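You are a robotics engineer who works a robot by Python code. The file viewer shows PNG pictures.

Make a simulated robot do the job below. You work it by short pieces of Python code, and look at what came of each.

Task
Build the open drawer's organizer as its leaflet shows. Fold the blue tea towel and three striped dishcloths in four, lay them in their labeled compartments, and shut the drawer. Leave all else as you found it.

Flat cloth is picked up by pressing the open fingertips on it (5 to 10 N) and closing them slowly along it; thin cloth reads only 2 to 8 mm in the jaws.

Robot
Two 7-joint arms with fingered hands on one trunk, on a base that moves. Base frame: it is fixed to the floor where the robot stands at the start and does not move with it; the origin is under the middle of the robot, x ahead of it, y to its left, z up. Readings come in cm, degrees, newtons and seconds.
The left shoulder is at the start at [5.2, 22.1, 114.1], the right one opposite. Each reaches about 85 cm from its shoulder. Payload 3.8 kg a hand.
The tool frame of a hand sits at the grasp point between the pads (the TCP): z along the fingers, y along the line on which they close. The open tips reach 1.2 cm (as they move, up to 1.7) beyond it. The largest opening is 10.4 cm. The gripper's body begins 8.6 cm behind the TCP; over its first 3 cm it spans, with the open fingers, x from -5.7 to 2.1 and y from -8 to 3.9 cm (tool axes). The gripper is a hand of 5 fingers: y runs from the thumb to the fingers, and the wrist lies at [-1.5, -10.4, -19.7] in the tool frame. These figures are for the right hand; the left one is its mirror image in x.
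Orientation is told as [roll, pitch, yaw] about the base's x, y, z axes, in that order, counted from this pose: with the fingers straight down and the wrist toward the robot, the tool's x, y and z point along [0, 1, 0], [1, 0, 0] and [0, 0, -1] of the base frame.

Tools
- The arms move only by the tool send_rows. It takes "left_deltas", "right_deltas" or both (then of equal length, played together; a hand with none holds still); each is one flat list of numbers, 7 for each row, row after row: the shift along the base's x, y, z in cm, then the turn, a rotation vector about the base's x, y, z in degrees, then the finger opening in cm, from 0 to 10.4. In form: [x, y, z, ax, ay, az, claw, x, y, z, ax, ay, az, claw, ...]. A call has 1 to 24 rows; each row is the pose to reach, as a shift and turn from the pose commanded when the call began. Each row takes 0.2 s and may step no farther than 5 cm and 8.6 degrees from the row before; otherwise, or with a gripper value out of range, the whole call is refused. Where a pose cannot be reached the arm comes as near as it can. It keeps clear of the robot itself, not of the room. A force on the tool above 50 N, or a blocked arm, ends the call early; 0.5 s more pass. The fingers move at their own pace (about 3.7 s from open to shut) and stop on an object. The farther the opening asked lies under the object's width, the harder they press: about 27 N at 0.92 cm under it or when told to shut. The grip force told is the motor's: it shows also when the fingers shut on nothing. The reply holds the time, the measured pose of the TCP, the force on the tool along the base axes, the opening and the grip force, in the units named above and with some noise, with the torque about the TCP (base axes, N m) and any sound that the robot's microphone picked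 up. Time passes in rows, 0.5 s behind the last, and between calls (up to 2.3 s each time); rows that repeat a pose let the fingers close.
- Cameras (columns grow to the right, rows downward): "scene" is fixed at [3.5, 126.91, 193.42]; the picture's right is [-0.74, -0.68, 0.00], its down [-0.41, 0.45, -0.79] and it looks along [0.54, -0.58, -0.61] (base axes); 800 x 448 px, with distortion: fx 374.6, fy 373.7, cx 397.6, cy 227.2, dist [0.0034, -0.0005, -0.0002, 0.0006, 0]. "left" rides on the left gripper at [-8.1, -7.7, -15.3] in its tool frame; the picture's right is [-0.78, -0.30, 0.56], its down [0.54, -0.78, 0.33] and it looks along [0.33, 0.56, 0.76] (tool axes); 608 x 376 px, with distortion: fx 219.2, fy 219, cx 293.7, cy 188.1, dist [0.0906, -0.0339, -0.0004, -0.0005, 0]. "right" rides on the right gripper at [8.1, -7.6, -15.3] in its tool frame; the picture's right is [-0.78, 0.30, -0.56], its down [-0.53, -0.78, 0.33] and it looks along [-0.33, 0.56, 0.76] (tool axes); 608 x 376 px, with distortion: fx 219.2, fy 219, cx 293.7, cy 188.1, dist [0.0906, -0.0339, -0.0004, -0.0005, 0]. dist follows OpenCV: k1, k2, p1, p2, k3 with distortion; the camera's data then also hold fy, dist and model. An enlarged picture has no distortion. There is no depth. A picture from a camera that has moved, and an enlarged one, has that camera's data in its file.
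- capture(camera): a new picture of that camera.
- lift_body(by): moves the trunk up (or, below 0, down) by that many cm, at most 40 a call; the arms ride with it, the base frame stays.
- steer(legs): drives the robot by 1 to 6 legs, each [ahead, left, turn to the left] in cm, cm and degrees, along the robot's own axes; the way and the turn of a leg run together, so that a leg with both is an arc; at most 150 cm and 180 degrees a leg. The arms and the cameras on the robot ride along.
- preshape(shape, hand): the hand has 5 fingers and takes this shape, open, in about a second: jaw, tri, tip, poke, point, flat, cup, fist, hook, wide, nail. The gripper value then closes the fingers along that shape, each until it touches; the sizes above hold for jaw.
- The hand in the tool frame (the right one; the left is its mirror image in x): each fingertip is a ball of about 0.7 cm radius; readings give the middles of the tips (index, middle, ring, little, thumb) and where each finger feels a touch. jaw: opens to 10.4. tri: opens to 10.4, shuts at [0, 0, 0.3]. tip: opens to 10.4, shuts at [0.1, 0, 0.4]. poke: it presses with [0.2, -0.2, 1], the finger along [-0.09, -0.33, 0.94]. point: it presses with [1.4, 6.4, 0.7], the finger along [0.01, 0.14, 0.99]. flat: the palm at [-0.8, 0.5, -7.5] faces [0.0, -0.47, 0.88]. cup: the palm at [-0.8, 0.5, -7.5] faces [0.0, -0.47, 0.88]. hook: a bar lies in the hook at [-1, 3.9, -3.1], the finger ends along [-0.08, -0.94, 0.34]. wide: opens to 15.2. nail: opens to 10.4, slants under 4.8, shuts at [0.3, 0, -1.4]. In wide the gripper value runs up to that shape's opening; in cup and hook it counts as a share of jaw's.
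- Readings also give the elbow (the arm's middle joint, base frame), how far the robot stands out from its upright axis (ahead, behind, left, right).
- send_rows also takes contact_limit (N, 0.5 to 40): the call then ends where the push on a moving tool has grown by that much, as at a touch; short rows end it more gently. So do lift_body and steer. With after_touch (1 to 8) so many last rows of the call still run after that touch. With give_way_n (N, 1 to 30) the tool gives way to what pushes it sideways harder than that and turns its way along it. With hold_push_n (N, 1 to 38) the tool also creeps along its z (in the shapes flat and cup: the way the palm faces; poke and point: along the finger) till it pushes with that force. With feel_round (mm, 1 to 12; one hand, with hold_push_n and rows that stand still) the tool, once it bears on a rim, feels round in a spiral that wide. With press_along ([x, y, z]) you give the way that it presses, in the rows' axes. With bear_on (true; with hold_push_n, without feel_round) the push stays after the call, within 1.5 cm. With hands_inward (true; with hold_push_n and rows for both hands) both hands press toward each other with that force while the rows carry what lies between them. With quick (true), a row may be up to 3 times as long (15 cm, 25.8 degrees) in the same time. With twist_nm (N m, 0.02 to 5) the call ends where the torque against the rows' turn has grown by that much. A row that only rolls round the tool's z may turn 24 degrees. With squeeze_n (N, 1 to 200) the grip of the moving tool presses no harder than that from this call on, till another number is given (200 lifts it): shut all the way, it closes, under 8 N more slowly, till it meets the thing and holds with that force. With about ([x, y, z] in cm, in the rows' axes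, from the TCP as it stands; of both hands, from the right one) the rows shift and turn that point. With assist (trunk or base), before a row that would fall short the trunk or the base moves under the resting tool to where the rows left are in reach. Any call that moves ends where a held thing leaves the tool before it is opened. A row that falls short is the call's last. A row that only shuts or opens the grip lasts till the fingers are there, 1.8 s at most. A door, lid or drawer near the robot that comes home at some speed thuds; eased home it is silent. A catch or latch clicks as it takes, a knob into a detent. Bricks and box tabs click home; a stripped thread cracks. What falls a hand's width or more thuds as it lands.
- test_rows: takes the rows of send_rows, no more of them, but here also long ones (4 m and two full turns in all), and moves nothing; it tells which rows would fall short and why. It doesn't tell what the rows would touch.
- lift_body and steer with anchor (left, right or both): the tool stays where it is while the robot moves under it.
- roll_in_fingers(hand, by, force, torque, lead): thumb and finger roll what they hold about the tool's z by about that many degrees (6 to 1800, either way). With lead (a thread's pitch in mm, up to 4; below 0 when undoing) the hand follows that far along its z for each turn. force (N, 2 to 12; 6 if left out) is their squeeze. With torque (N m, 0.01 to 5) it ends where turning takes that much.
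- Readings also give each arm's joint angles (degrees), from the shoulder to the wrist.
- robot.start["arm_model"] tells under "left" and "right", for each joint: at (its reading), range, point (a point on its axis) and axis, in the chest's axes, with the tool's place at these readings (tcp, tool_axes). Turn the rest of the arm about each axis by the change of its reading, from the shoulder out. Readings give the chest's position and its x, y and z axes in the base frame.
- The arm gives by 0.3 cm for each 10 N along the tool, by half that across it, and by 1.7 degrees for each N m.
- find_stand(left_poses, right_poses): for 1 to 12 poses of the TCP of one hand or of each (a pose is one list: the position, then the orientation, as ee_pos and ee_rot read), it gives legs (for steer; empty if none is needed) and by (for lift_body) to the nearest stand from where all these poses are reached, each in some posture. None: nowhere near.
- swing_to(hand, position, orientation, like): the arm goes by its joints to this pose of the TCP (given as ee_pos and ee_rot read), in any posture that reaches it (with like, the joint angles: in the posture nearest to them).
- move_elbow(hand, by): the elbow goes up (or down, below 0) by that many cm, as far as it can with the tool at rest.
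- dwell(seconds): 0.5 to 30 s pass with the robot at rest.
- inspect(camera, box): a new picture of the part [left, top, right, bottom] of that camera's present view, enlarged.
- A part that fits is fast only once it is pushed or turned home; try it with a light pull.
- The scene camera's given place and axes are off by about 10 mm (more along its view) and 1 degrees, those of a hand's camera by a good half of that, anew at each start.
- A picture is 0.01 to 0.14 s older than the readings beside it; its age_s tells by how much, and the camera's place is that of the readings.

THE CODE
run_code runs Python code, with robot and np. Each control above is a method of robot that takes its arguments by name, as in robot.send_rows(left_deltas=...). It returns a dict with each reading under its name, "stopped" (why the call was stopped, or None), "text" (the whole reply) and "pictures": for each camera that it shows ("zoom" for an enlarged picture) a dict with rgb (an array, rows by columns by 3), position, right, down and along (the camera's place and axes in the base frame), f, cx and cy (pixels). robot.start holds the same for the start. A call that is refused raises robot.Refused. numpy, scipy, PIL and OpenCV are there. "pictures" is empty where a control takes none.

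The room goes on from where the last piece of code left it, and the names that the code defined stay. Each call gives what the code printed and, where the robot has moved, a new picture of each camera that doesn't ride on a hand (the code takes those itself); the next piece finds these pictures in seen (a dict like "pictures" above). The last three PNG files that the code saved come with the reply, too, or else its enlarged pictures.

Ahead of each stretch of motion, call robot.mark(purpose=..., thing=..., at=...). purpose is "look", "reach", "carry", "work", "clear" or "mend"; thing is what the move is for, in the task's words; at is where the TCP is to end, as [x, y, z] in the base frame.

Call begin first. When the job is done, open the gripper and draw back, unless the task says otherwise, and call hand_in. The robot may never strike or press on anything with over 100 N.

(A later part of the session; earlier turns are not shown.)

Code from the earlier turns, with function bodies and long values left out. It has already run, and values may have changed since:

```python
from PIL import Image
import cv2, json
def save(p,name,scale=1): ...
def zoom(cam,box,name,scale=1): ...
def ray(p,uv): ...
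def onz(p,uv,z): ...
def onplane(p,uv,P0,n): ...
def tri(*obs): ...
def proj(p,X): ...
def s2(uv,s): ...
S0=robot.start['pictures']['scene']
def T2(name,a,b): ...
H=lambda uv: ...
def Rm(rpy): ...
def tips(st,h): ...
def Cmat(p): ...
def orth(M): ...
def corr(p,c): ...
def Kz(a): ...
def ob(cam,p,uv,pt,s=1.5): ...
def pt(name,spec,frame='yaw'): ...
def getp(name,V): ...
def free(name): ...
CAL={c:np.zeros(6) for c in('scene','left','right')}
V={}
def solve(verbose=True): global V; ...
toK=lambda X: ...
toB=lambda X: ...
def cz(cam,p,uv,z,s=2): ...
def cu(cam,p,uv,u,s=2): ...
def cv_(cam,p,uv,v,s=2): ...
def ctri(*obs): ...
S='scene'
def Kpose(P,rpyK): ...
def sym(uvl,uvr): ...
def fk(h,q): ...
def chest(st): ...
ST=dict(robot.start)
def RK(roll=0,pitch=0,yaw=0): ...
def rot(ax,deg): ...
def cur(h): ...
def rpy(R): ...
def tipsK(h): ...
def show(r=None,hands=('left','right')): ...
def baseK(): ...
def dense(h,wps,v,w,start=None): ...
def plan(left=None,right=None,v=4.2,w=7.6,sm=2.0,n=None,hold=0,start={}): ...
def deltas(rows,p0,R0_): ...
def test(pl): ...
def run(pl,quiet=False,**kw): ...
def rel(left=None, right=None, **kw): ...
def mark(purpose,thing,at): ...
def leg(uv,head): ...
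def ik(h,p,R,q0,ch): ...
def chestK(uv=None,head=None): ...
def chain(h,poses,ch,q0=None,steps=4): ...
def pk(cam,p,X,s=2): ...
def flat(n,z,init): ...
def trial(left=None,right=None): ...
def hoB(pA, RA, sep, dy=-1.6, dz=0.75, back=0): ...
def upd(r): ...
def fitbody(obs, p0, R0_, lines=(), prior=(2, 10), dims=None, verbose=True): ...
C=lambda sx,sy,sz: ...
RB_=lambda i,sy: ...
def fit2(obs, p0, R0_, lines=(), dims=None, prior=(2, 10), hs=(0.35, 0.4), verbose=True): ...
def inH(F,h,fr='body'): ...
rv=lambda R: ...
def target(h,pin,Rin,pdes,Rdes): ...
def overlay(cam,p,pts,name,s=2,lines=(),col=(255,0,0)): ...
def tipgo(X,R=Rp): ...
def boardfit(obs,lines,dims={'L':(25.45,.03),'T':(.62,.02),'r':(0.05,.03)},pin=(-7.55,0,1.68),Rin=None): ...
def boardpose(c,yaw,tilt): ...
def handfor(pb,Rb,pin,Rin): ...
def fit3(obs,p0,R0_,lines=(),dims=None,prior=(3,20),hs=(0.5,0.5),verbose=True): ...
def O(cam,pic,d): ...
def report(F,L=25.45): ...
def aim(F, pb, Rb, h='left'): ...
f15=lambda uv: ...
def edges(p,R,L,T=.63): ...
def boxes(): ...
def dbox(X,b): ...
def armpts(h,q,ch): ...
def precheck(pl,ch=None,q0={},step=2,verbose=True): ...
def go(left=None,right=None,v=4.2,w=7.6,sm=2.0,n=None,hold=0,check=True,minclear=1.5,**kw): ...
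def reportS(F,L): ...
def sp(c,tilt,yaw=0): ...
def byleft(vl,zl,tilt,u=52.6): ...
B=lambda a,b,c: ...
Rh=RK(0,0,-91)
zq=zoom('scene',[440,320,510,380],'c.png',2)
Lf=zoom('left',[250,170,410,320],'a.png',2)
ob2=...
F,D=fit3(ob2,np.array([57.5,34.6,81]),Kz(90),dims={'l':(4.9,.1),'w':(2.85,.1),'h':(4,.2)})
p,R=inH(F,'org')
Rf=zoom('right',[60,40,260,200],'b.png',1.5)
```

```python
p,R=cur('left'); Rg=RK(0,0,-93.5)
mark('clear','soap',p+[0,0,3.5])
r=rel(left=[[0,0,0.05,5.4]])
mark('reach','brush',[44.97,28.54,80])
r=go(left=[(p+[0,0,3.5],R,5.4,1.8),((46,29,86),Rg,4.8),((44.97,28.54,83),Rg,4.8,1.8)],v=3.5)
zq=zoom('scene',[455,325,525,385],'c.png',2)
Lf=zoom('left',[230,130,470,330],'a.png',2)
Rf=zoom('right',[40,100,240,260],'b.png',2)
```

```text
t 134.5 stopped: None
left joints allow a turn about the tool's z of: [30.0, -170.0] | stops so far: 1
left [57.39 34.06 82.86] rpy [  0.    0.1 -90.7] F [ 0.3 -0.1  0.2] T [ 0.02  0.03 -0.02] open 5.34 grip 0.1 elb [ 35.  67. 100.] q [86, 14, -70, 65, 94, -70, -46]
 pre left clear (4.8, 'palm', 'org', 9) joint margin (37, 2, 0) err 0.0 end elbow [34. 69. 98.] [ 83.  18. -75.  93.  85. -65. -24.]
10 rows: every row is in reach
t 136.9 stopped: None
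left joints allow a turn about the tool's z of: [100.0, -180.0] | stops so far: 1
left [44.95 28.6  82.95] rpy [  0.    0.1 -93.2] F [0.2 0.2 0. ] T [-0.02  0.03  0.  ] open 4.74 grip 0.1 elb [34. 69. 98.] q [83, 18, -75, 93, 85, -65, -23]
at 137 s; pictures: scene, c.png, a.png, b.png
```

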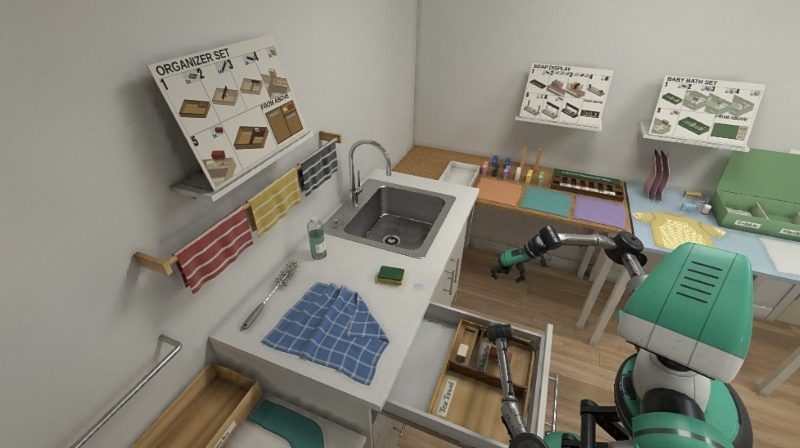

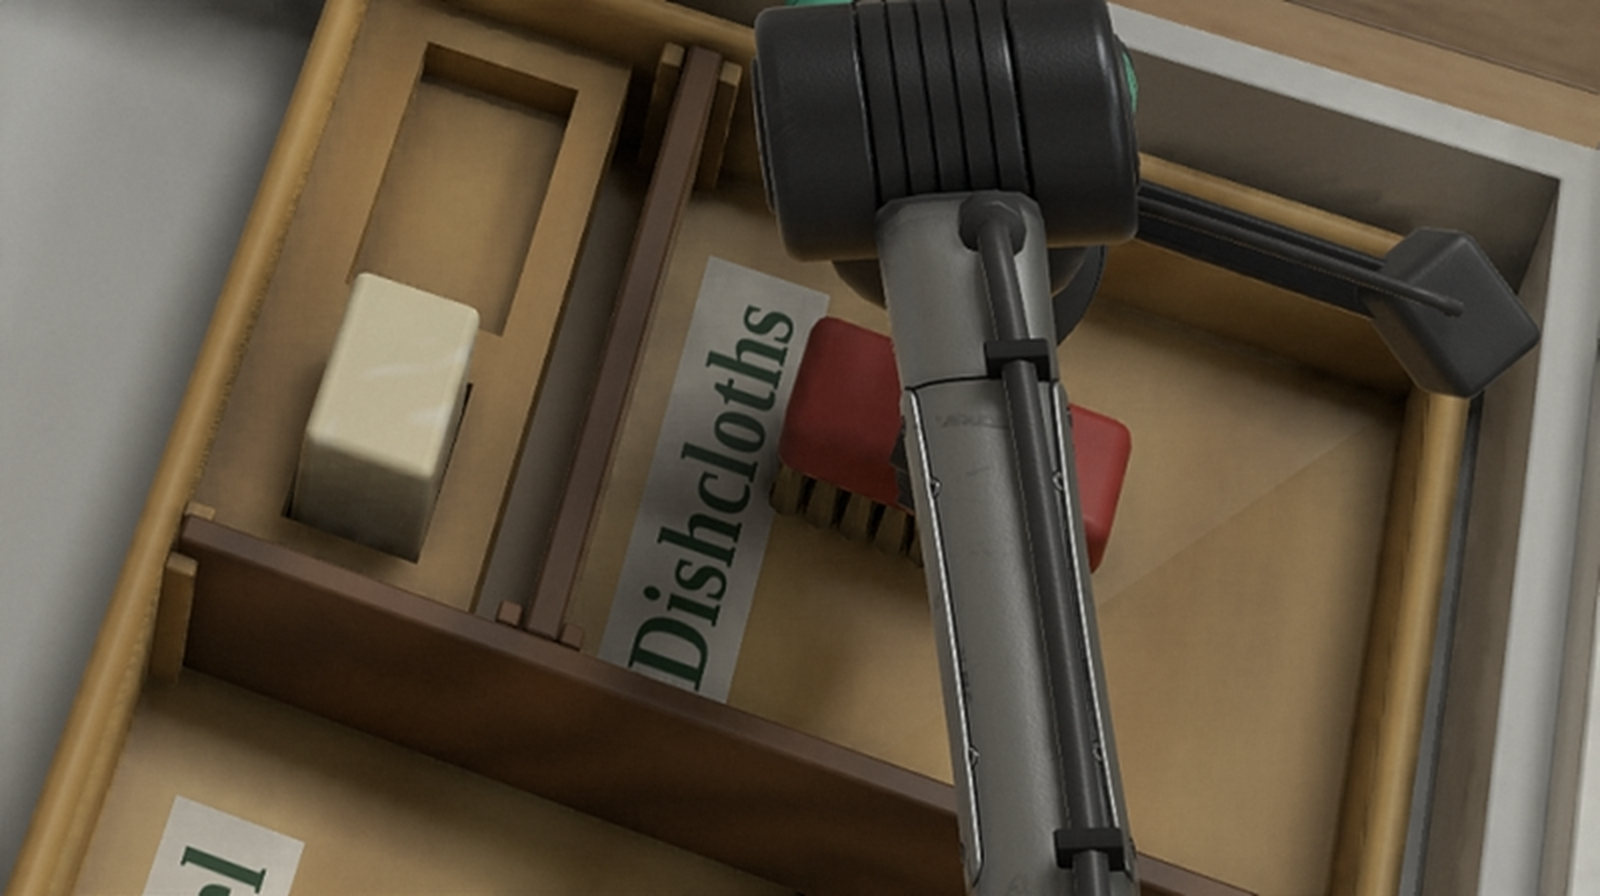

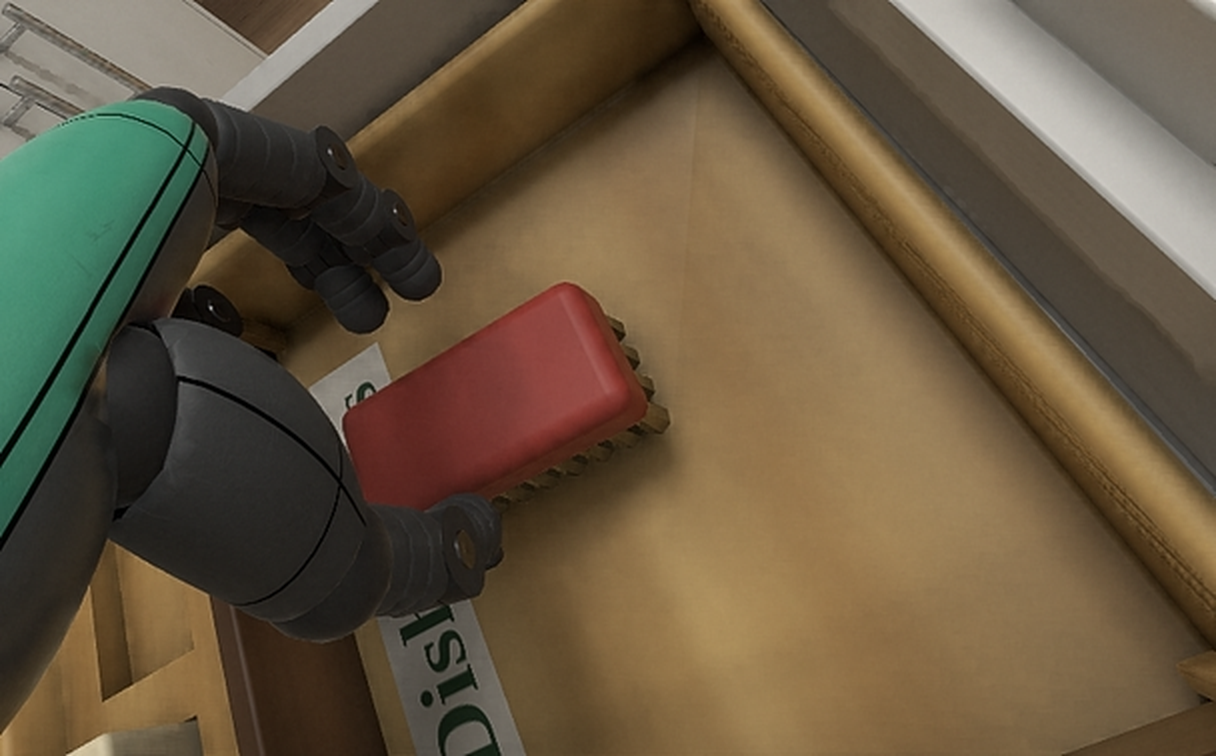

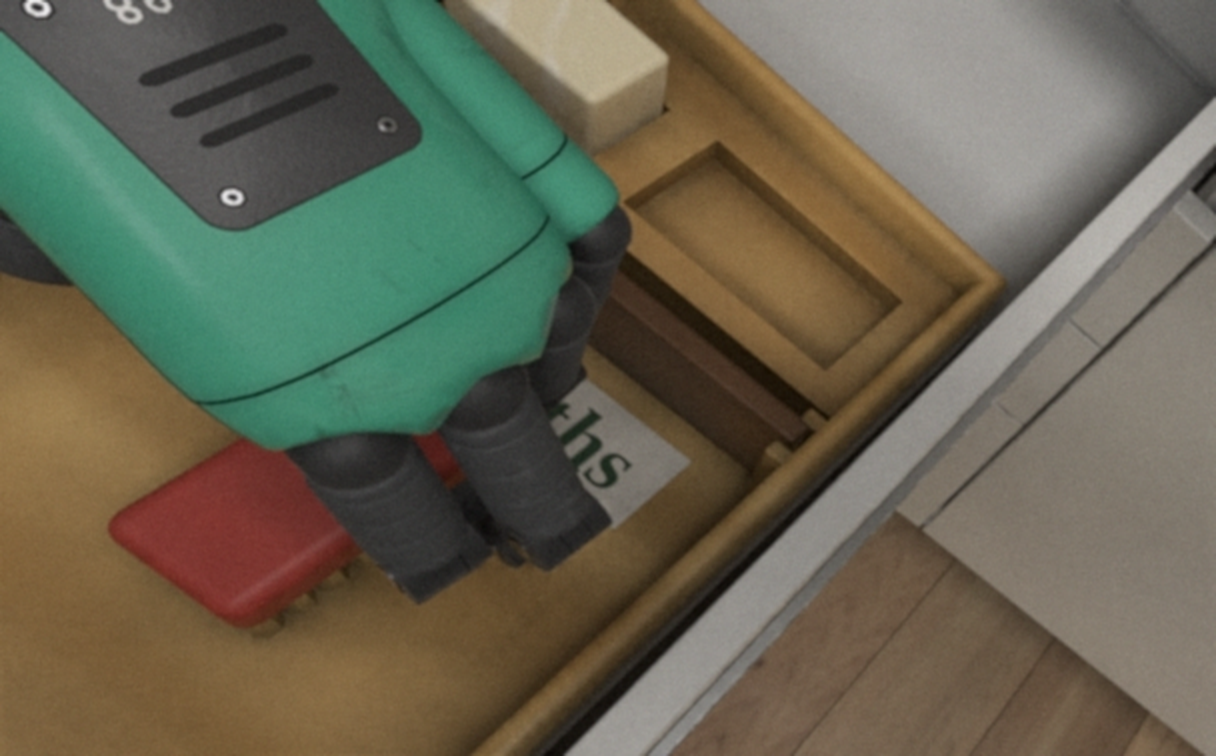

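```python
ob2=O(S,zq,{'pFR':(426,42),'pNR':(579,90),'pNL':(501,336),'lFR':(710,255),'tFR':(176,795)})
ob2+=O('left',Lf,{'lNR':(377,342),'pNL':(192,646),'pFL':(102,700)})
ob2+=O('right',Rf,{'pNL':(623,202),'pFL':(718,140),'pFR':(903,300),'pNR':(826,369),'lFR':(691,461)})
ob2+=[('left',Lf,uv,'body',B(*b),.1) for uv,b in [((566,277),(-1,-1,1)),((624,402),(-1,1,1)),((338,416),(1,-1,1))]]
ob2+=[(S,zq,uv,'body',B(*b),.1) for uv,b in [((818,311),(1,-1,1)),((1138,425),(-1,-1,1)),((778,432),(1,1,1))]]+[('right',Rf,uv,'body',B(*b),.1) for uv,b in [((103,522),(-1,1,1)),((233,603),(-1,-1,1))]]
F,D=fit3(ob2,np.array([45.1,29,77.23]),Kz(-3.5),dims={'l':(7.4,.3),'w':(3.4,.3),'h':(3.2,.01)},prior=(3,3))
p,R=inH(F,'left'); print('top in hand',p+R@[0,0,3.2],rv(R),'world top',F['body'][0]+F['body'][1]@[0,0,3.2],rv(F['body'][1]),'hand',rpy(F['left'][1]))
```

```text
res/sig [1.2, -0.2, -0.6, 0.2, 0.1, 0.0, -0.4, 0.2, 0.4, -0.1, -0.8, -0.1, 0.5, 0.4, -0.0, -0.3, 0.2, -0.4, -0.3, 0.0, 0.1, 0.6, -0.0, 0.7, 0.1, -2.0, -0.4, -0.1, 0.8, 0.1, -0.2, 0.1, -0.3, 0.8, -1.4, -0.2, 0.7, -0.9, 0.1, -0.7, -0.3, 3.8] {'l': 7.43, 'w': 3.35, 'h': 3.2}
left off [ 0.37  0.5  -0.19 -0.38  0.13  0.39] right off [-0.17  0.16  0.33  0.99 -0.02 -0.55] org [ 0.43  0.16 -0.81]
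top in hand [-0.14  0.06  2.26] [176.86   0.63   2.67] world top [45.17 29.04 80.5 ] [-3.36  1.92 -3.21] hand [ -0.11  -0.29 -92.81]
at 137 s; pictures: none, as the robot has not moved
```

```python
p,R=cur('left'); d=R@[-0.14,0.06,0]
r=rel(left=[[d[0],d[1],-x,4.8] for x in (0.6,1.5,2.2,2.5)]+[[d[0],d[1],-2.5,0]],squeeze_n=7)
print(ST['left_fingertips'])
p,R=cur('left'); Rh=RK(0,0,-1.2)
mark('carry','brush',[57.1,26.4,82.2])
r=go(left=[(p+[0,0,5.8],R,0,2.5),((51,28,88.5),RK(0,0,-48),0),((57.1,26.4,87.5),RK(0,0,-4),0),((57.1,26.4,84.3),Rh,0,1.5)],w=7.8)
zq=zoom('scene',[440,305,510,365],'c.png',2)
Lf=zoom('left',[250,130,450,320],'a.png',2)
```

```text
t 139.5 stopped: None
left_touch: [[-0.9, 1.65, 0.36], [0.78, 1.74, 0.38], -, -, [0.05, -1.93, 0.24]] | left joints allow a turn about the tool's z of: [100.0, -180.0] | stops so far: 1
left [44.83 28.48 80.47] rpy [  0.    0.  -93.2] F [ 0.  -0.2  0.3] T [ 0.04 -0.01  0.  ] open 3.15 grip 6.4 elb [34. 69. 97.] q [80, 18, -76, 92, 83, -63, -24]
[[-0.88, 2.36, 0.37], [0.79, 2.32, 0.37], [2.46, -0.69, -6.03], [3.66, -0.8, -6.78], [0.02, -2.45, 0.3]]
 pre left clear (3.0, 'palm', 'org', 0) joint margin (22, 2, 16) err 0.0 end elbow [ 35.  59. 101.] [ 90.  -1. -80.  75.  39. -85.  73.]
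18 rows: every row is in reach
t 143.5 stopped: None
left_touch: [[-0.91, 1.73, 0.43], [0.85, 1.65, 0.37], -, -, [0.03, -1.89, 0.33]] | left joints allow a turn about the tool's z of: [110.0, -40.0] | stops so far: 1
left [57.13 26.42 84.28] rpy [-0.   0.2 -1.6] F [ 0.4 -0.1 -0.6] T [0.02 0.03 0.01] open 3.21 grip 7.6 elb [ 36.  59. 102.] q [91, -1, -82, 75, 41, -84, 74]
at 144 s; pictures: scene, c.png, a.png
```

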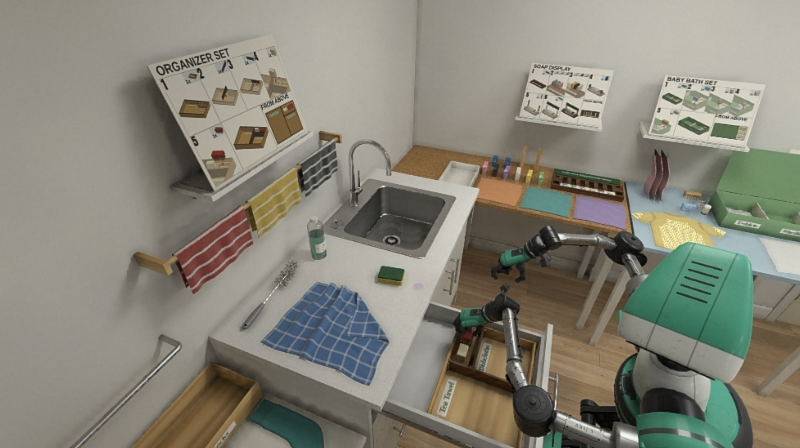

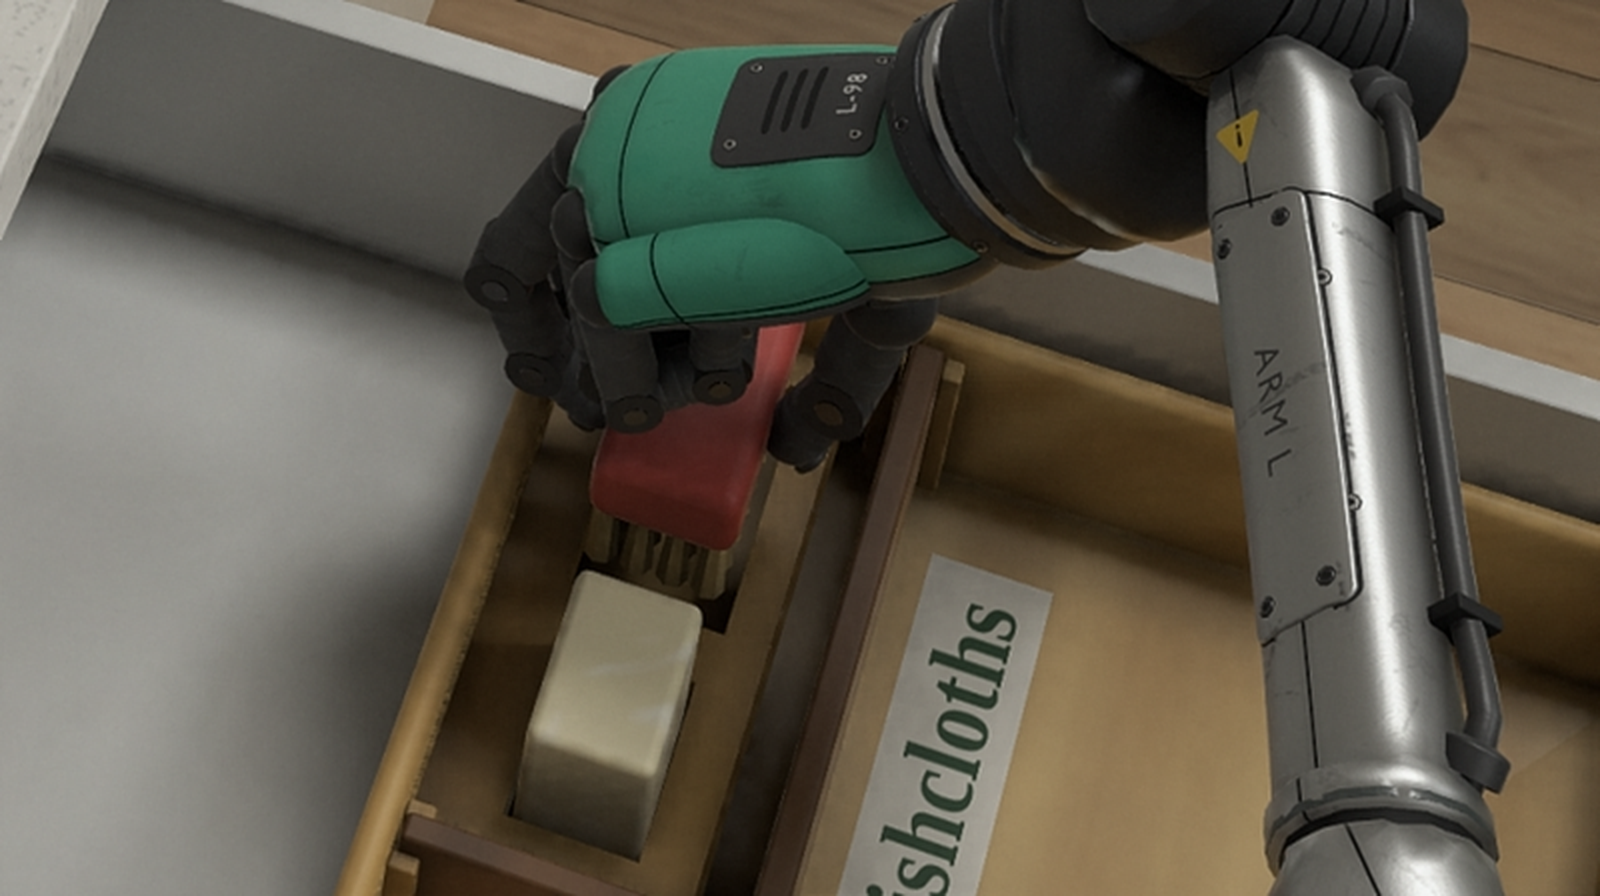

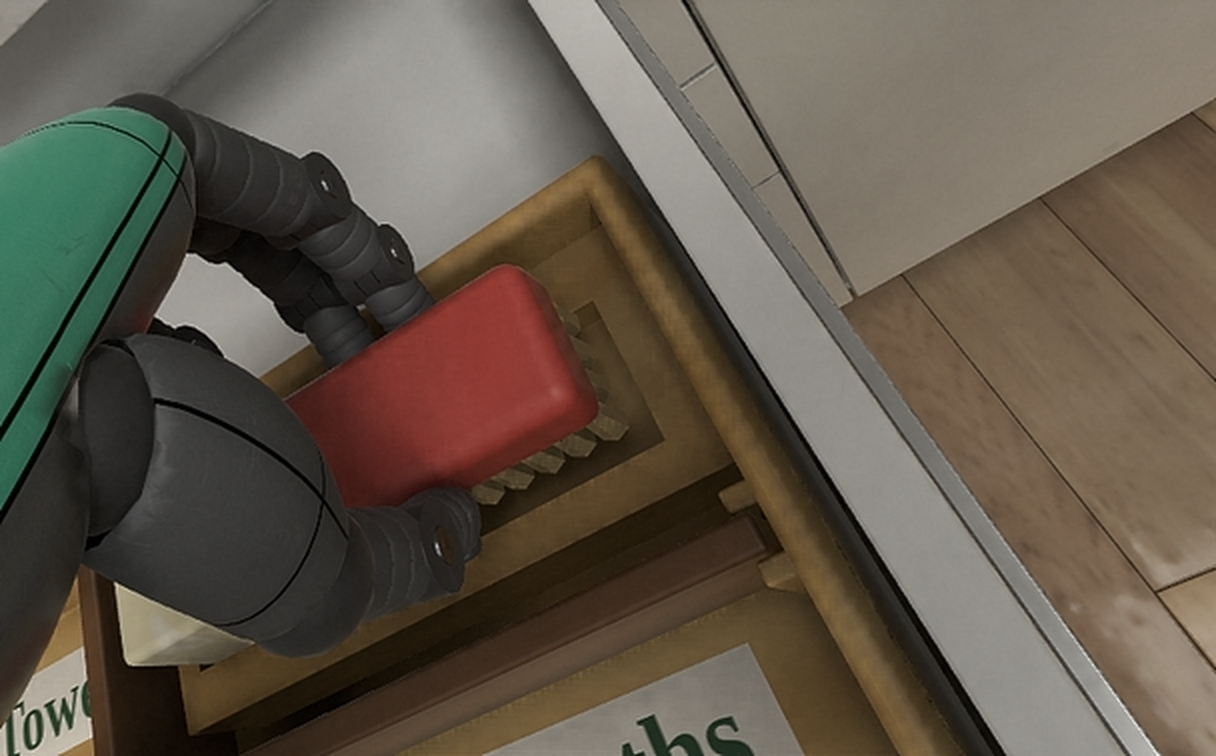

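```python
ob2=O(S,zq,{'pNL':(724,634),'qNL':(640,860),'qFL':(504,817),'lFR':(932,553),'lNR':(1053,594)})
ob2+=O('left',Lf,{'pFR':(592,301),'pNR':(664,440),'lFR':(750,642),'qNL':(201,671),'bNL':(192,737)})
ob2+=[('left',Lf,uv,'body',B(*b),.1) for uv,b in [((510,258),(-1,-1,1)),((566,394),(-1,1,1)),((630,434),(-1,1,-1))]]
ob2+=[(S,zq,uv,'body',B(*b),.1) for uv,b in [((588,475),(1,-1,1)),((740,520),(1,1,1)),((723,603),(1,1,-1)),((580,560),(1,-1,-1))]]
ln2=[('left',Lf,(290,400),'body',B(1,-1,1),B(-1,-1,1))]
F,D=fit3(ob2,np.array([57.5,26.6,81.1]),Kz(89.3),ln2,dims={'l':(7.43,.05),'w':(3.38,.05),'h':(3.25,.1)},prior=(3,2))
p,R=inH(F,'org'); print('brush bottom in org',p,rv(R@Kz(-90)),'pocket',(V['pu0']+V['pu1'])/2,(V['pv0']+V['pv1'])/2,'in hand',inH(F,'left')[0])
```

```text
res/sig [0.3, 0.4, -0.1, 1.1, -0.3, -1.5, 0.1, 0.1, 0.1, -0.5, 0.3, -0.0, 0.8, -0.3, -1.8, -0.3, 1.1, 1.2, -0.9, -0.2, -1.0, 0.2, 0.6, 0.7, 0.3, -0.7, 0.9, -0.2, -1.4, -0.4, -0.3, 0.4, 0.4, 0.2, -0.1] {'l': 7.43, 'w': 3.4, 'h': 3.21}
left off [ 0.37  0.22 -0.06  0.27 -0.2   0.42] right off [-0. -0. -0. -0.  0.  0.] org [ 0.38  0.15 -0.61]
brush bottom in org [57.21 26.68 81.24] [-0.14  1.9   0.01] pocket 57.21653265927084 26.50638372819375 in hand [ 0.08 -0.04  2.99]
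at 144 s; pictures: none, as the robot has not moved
```

```python
r=rel(left=[[-0.02,-0.16,-x,0] for x in (0.3,0.7,1.1,1.5,1.8,2.1,2.4,2.7)],contact_limit=2.5)
zq=zoom('scene',[440,305,510,365],'c.png',1.5)
Lf=zoom('left',[250,130,450,320],'a.png',1.5)
```

```text
t 145.2 stopped: stopped in row 6 (left hand): the force on the tool changed by as much as was asked; the commanded pose now lies on the row's line, as far along as the tool got
left_touch: [[-0.9, 1.72, 0.38], [0.95, 1.7, 0.42], -, -, [0.03, -1.89, 0.27]] | left joints allow a turn about the tool's z of: [110.0, -40.0] | stops so far: 1 | stopped in row 6 (left hand): the force on the tool changed by as much as was asked; the commanded pose now lies on the row's line, as far along as the tool got
left [57.06 26.25 82.83] rpy [-0.   0.2 -1.7] F [ 0.3  0.3 -0.6] T [-0.04  0.03 -0.03] open 3.21 grip 7.2 elb [ 35.  59. 101.] q [90, -1, -83, 74, 40, -83, 74]
at 145 s; pictures: scene, c.png, a.png
```

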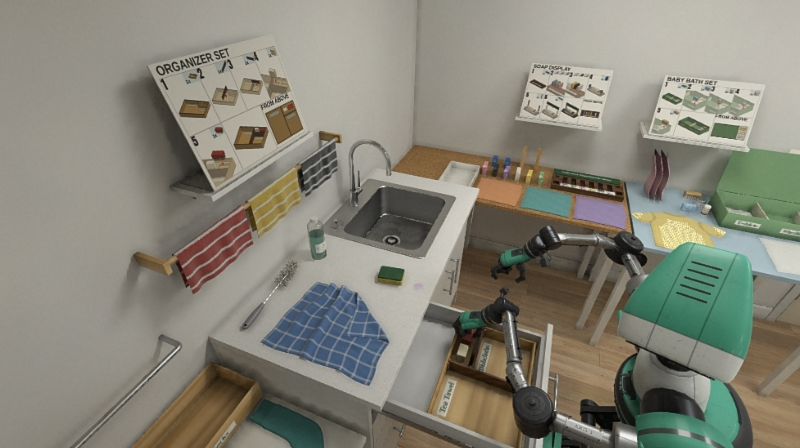

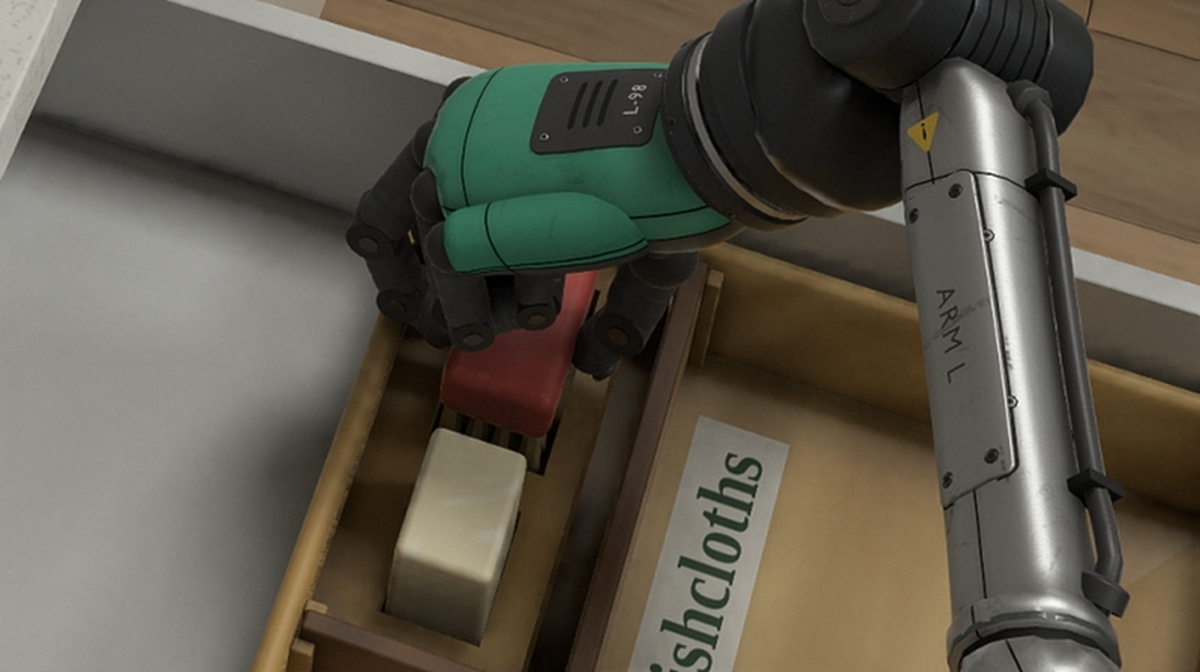

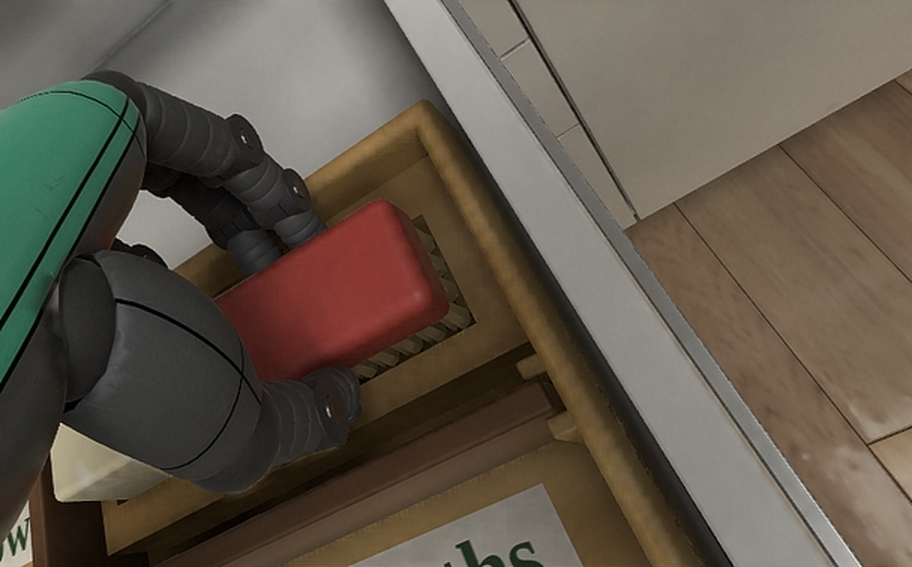

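```python
p,R=cur('left')
mark('clear','brush',p+[-1,2,9])
r=rel(left=[[-0.12,0,0.05,4.0]])
r=go(left=[(p+[-0.2,0,3],R,4.2,1.5),(p+[-2,8,11],R,4.2)],v=3.5)
zq=zoom('scene',[420,305,550,448],'c.png',2)
Lf=zoom('left',[240,110,540,376],'a.png',2)
```

```text
t 145.9 stopped: None
left joints allow a turn about the tool's z of: [110.0, -40.0] | stops so far: 1
left [57.01 26.32 82.86] rpy [-0.1  0.2 -1.7] F [0.1 0.3 0.3] T [-0.04  0.04 -0.02] open 3.45 grip 0.0 elb [ 35.  59. 101.] q [90, -1, -83, 74, 40, -83, 75]
 pre left clear (5.0, 'palm', 'org', 0) joint margin (20, 6, 7) err 0.0 end elbow [ 36.  67. 105.] [ 97.  14. -74.  94.  49. -95.  71.]
8 rows: every row is in reach
t 148.0 stopped: None
left joints allow a turn about the tool's z of: [140.0, -90.0] | stops so far: 1
left [55.04 34.22 93.83] rpy [ 0.   0.1 -1.7] F [ 0.3  0.1 -0.1] T [-0.01  0.03 -0.01] open 4.11 grip 0.1 elb [ 36.  67. 105.] q [96, 14, -73, 94, 48, -95, 71]
at 148 s; pictures: scene, c.png, a.png
```

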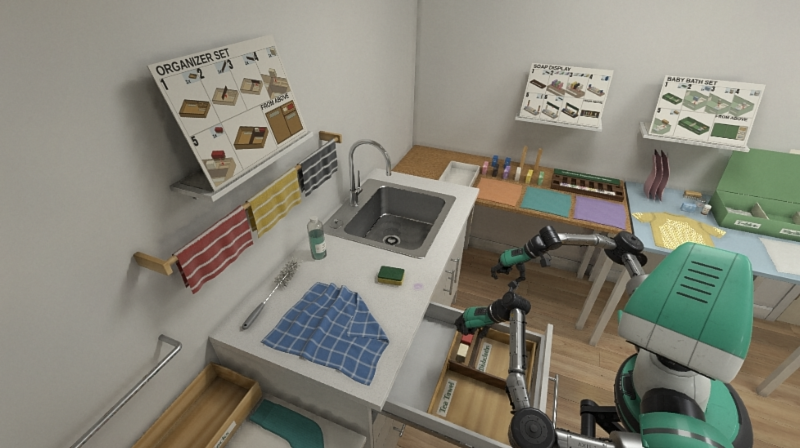

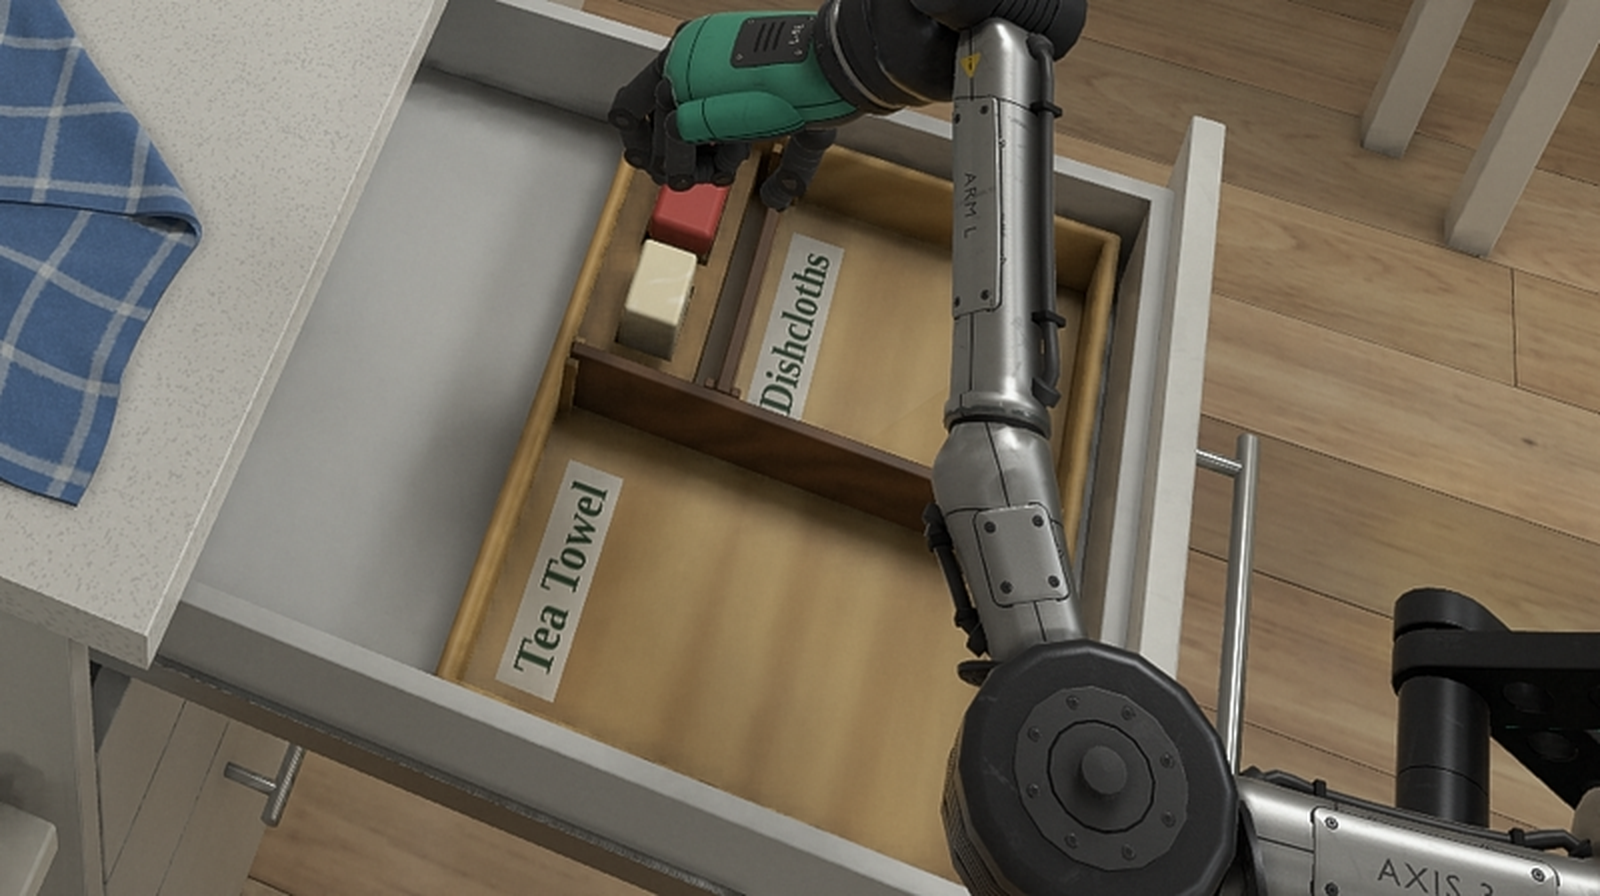

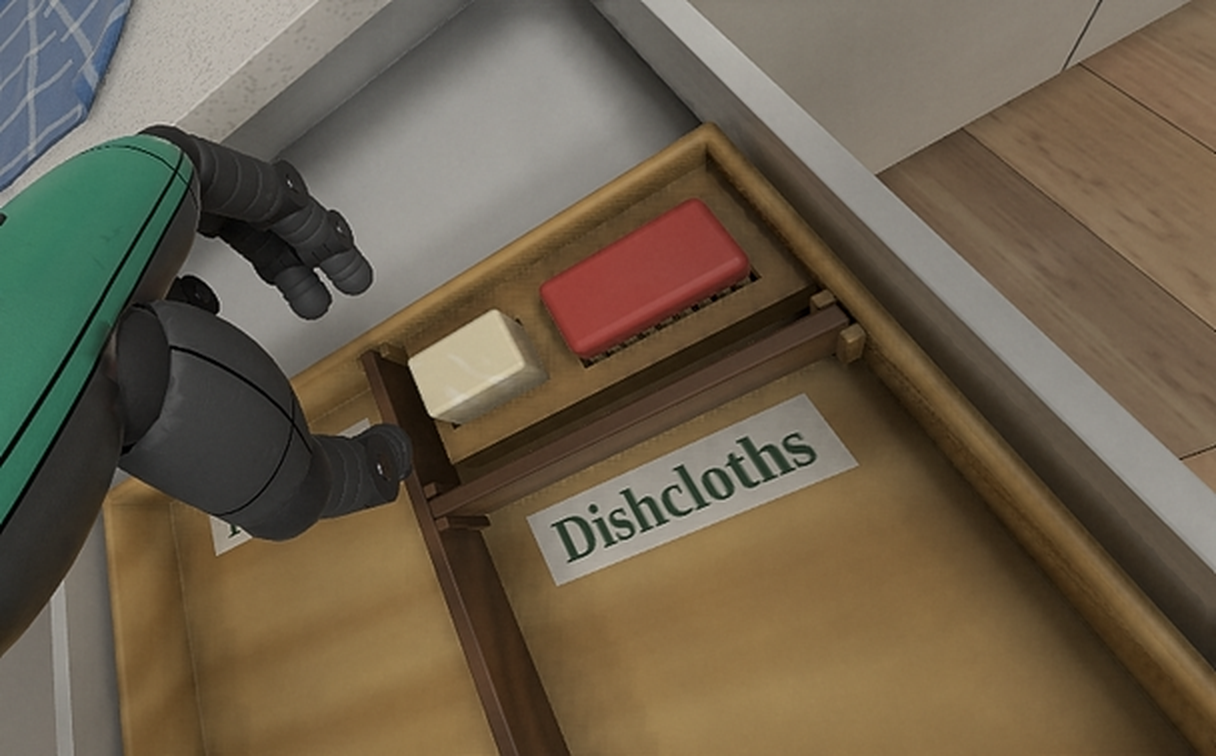

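```python
def topview(name,u=(70,136),v=(10,72),z=91.2,sc=14,cam='scene',pics=None,grid=5,marks=()):
    # top view: up = +u, left = +v
    us=np.arange(u[1],u[0],-1/sc); vs=np.arange(v[1],v[0],-1/sc)
    UU,VV=np.meshgrid(us,vs,indexing='ij'); P=toB(np.stack([UU,VV,np.full_like(UU,z)],-1).reshape(-1,3))
    if pics is None:
        if cam=='scene':
            q=proj(corr(S0,CAL['scene']),toB([[a,b,z] for a in u for b in v]))
            # tiles for sharpness
            x0,y0=np.maximum(q.min(0)-6,0);x1,y1=np.minimum(q.max(0)+6,[800,448]); pics=[]
            ny=int(np.ceil((y1-y0)/110)); nx=int(np.ceil((x1-x0)/200))
            for i in range(nx):
                for j in range(ny):
                    b=[x0+(x1-x0)*i/nx-3,y0+(y1-y0)*j/ny-3,x0+(x1-x0)*(i+1)/nx+3,y0+(y1-y0)*(j+1)/ny+3]
                    b=[int(max(0,b[0])),int(max(0,b[1])),int(min(800,b[2])),int(min(448,b[3]))]
                    pics.append(robot.inspect(camera='scene',box=b)['pictures']['zoom'])
        else: pics=[robot.capture(camera=cam)['pictures'][cam]]
    out=np.zeros(UU.shape+(3,),np.uint8)
    for p in pics:
        q=corr(p,CAL[cam]); X=P-q['position']; c=np.stack([X@q['right'],X@q['down'],X@q['along']],1)
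        x=c[:,0]/np.maximum(c[:,2],1e-3); y=c[:,1]/np.maximum(c[:,2],1e-3); r2=x*x+y*y; d=np.array(q.get('dist',np.zeros(5))); k=1+d[0]*r2+d[1]*r2*r2
        mx=(q['f']*x*k+q['cx']).reshape(UU.shape).astype(np.float32); my=(q.get('fy',q['f'])*y*k+q['cy']).reshape(UU.shape).astype(np.float32)
        h_,w_=p['rgb'].shape[:2]; ok=(mx>1)&(mx<w_-2)&(my>1)&(my<h_-2)&(c[:,2]>0).reshape(UU.shape)&(r2<2.9).reshape(UU.shape)
        im=cv2.remap(p['rgb'],mx,my,cv2.INTER_CUBIC); out[ok]=im[ok]
    ov=out.copy()
    for a in range(int(np.ceil(u[0]/grid))*grid,int(u[1])+1,grid):
        y=int((u[1]-a)*sc); cv2.line(ov,(0,y),(ov.shape[1],y),(255,255,0),1)
    for b in range(int(np.ceil(v[0]/grid))*grid,int(v[1])+1,grid):
        x=int((v[1]-b)*sc); cv2.line(ov,(x,0),(x,ov.shape[0]),(255,255,0),1)
    out=cv2.addWeighted(ov,.3,out,.7,0)
    for a in range(int(np.ceil(u[0]/grid))*grid,int(u[1])+1,grid): cv2.putText(out,str(a),(2,int((u[1]-a)*sc)+5),0,.5,(255,0,0),1,cv2.LINE_AA)
    for b in range(int(np.ceil(v[0]/grid))*grid,int(v[1])+1,grid): cv2.putText(out,str(b),(int((v[1]-b)*sc)-10,14),0,.5,(255,0,0),1,cv2.LINE_AA)
    for m in marks: cv2.circle(out,(int((v[1]-m[1])*sc),int((u[1]-m[0])*sc)),5,(0,255,0),2,cv2.LINE_AA)
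    Image.fromarray(out).save(name); return pics
_=topview('a.png',z=91.1,v=(0,72))
zd=zoom('scene',[125,195,270,300],'b.png',2)
zd2=zoom('scene',[235,120,355,245],'c.png',2)
```

```text
at 148 s; pictures: a.png, b.png, c.png
```

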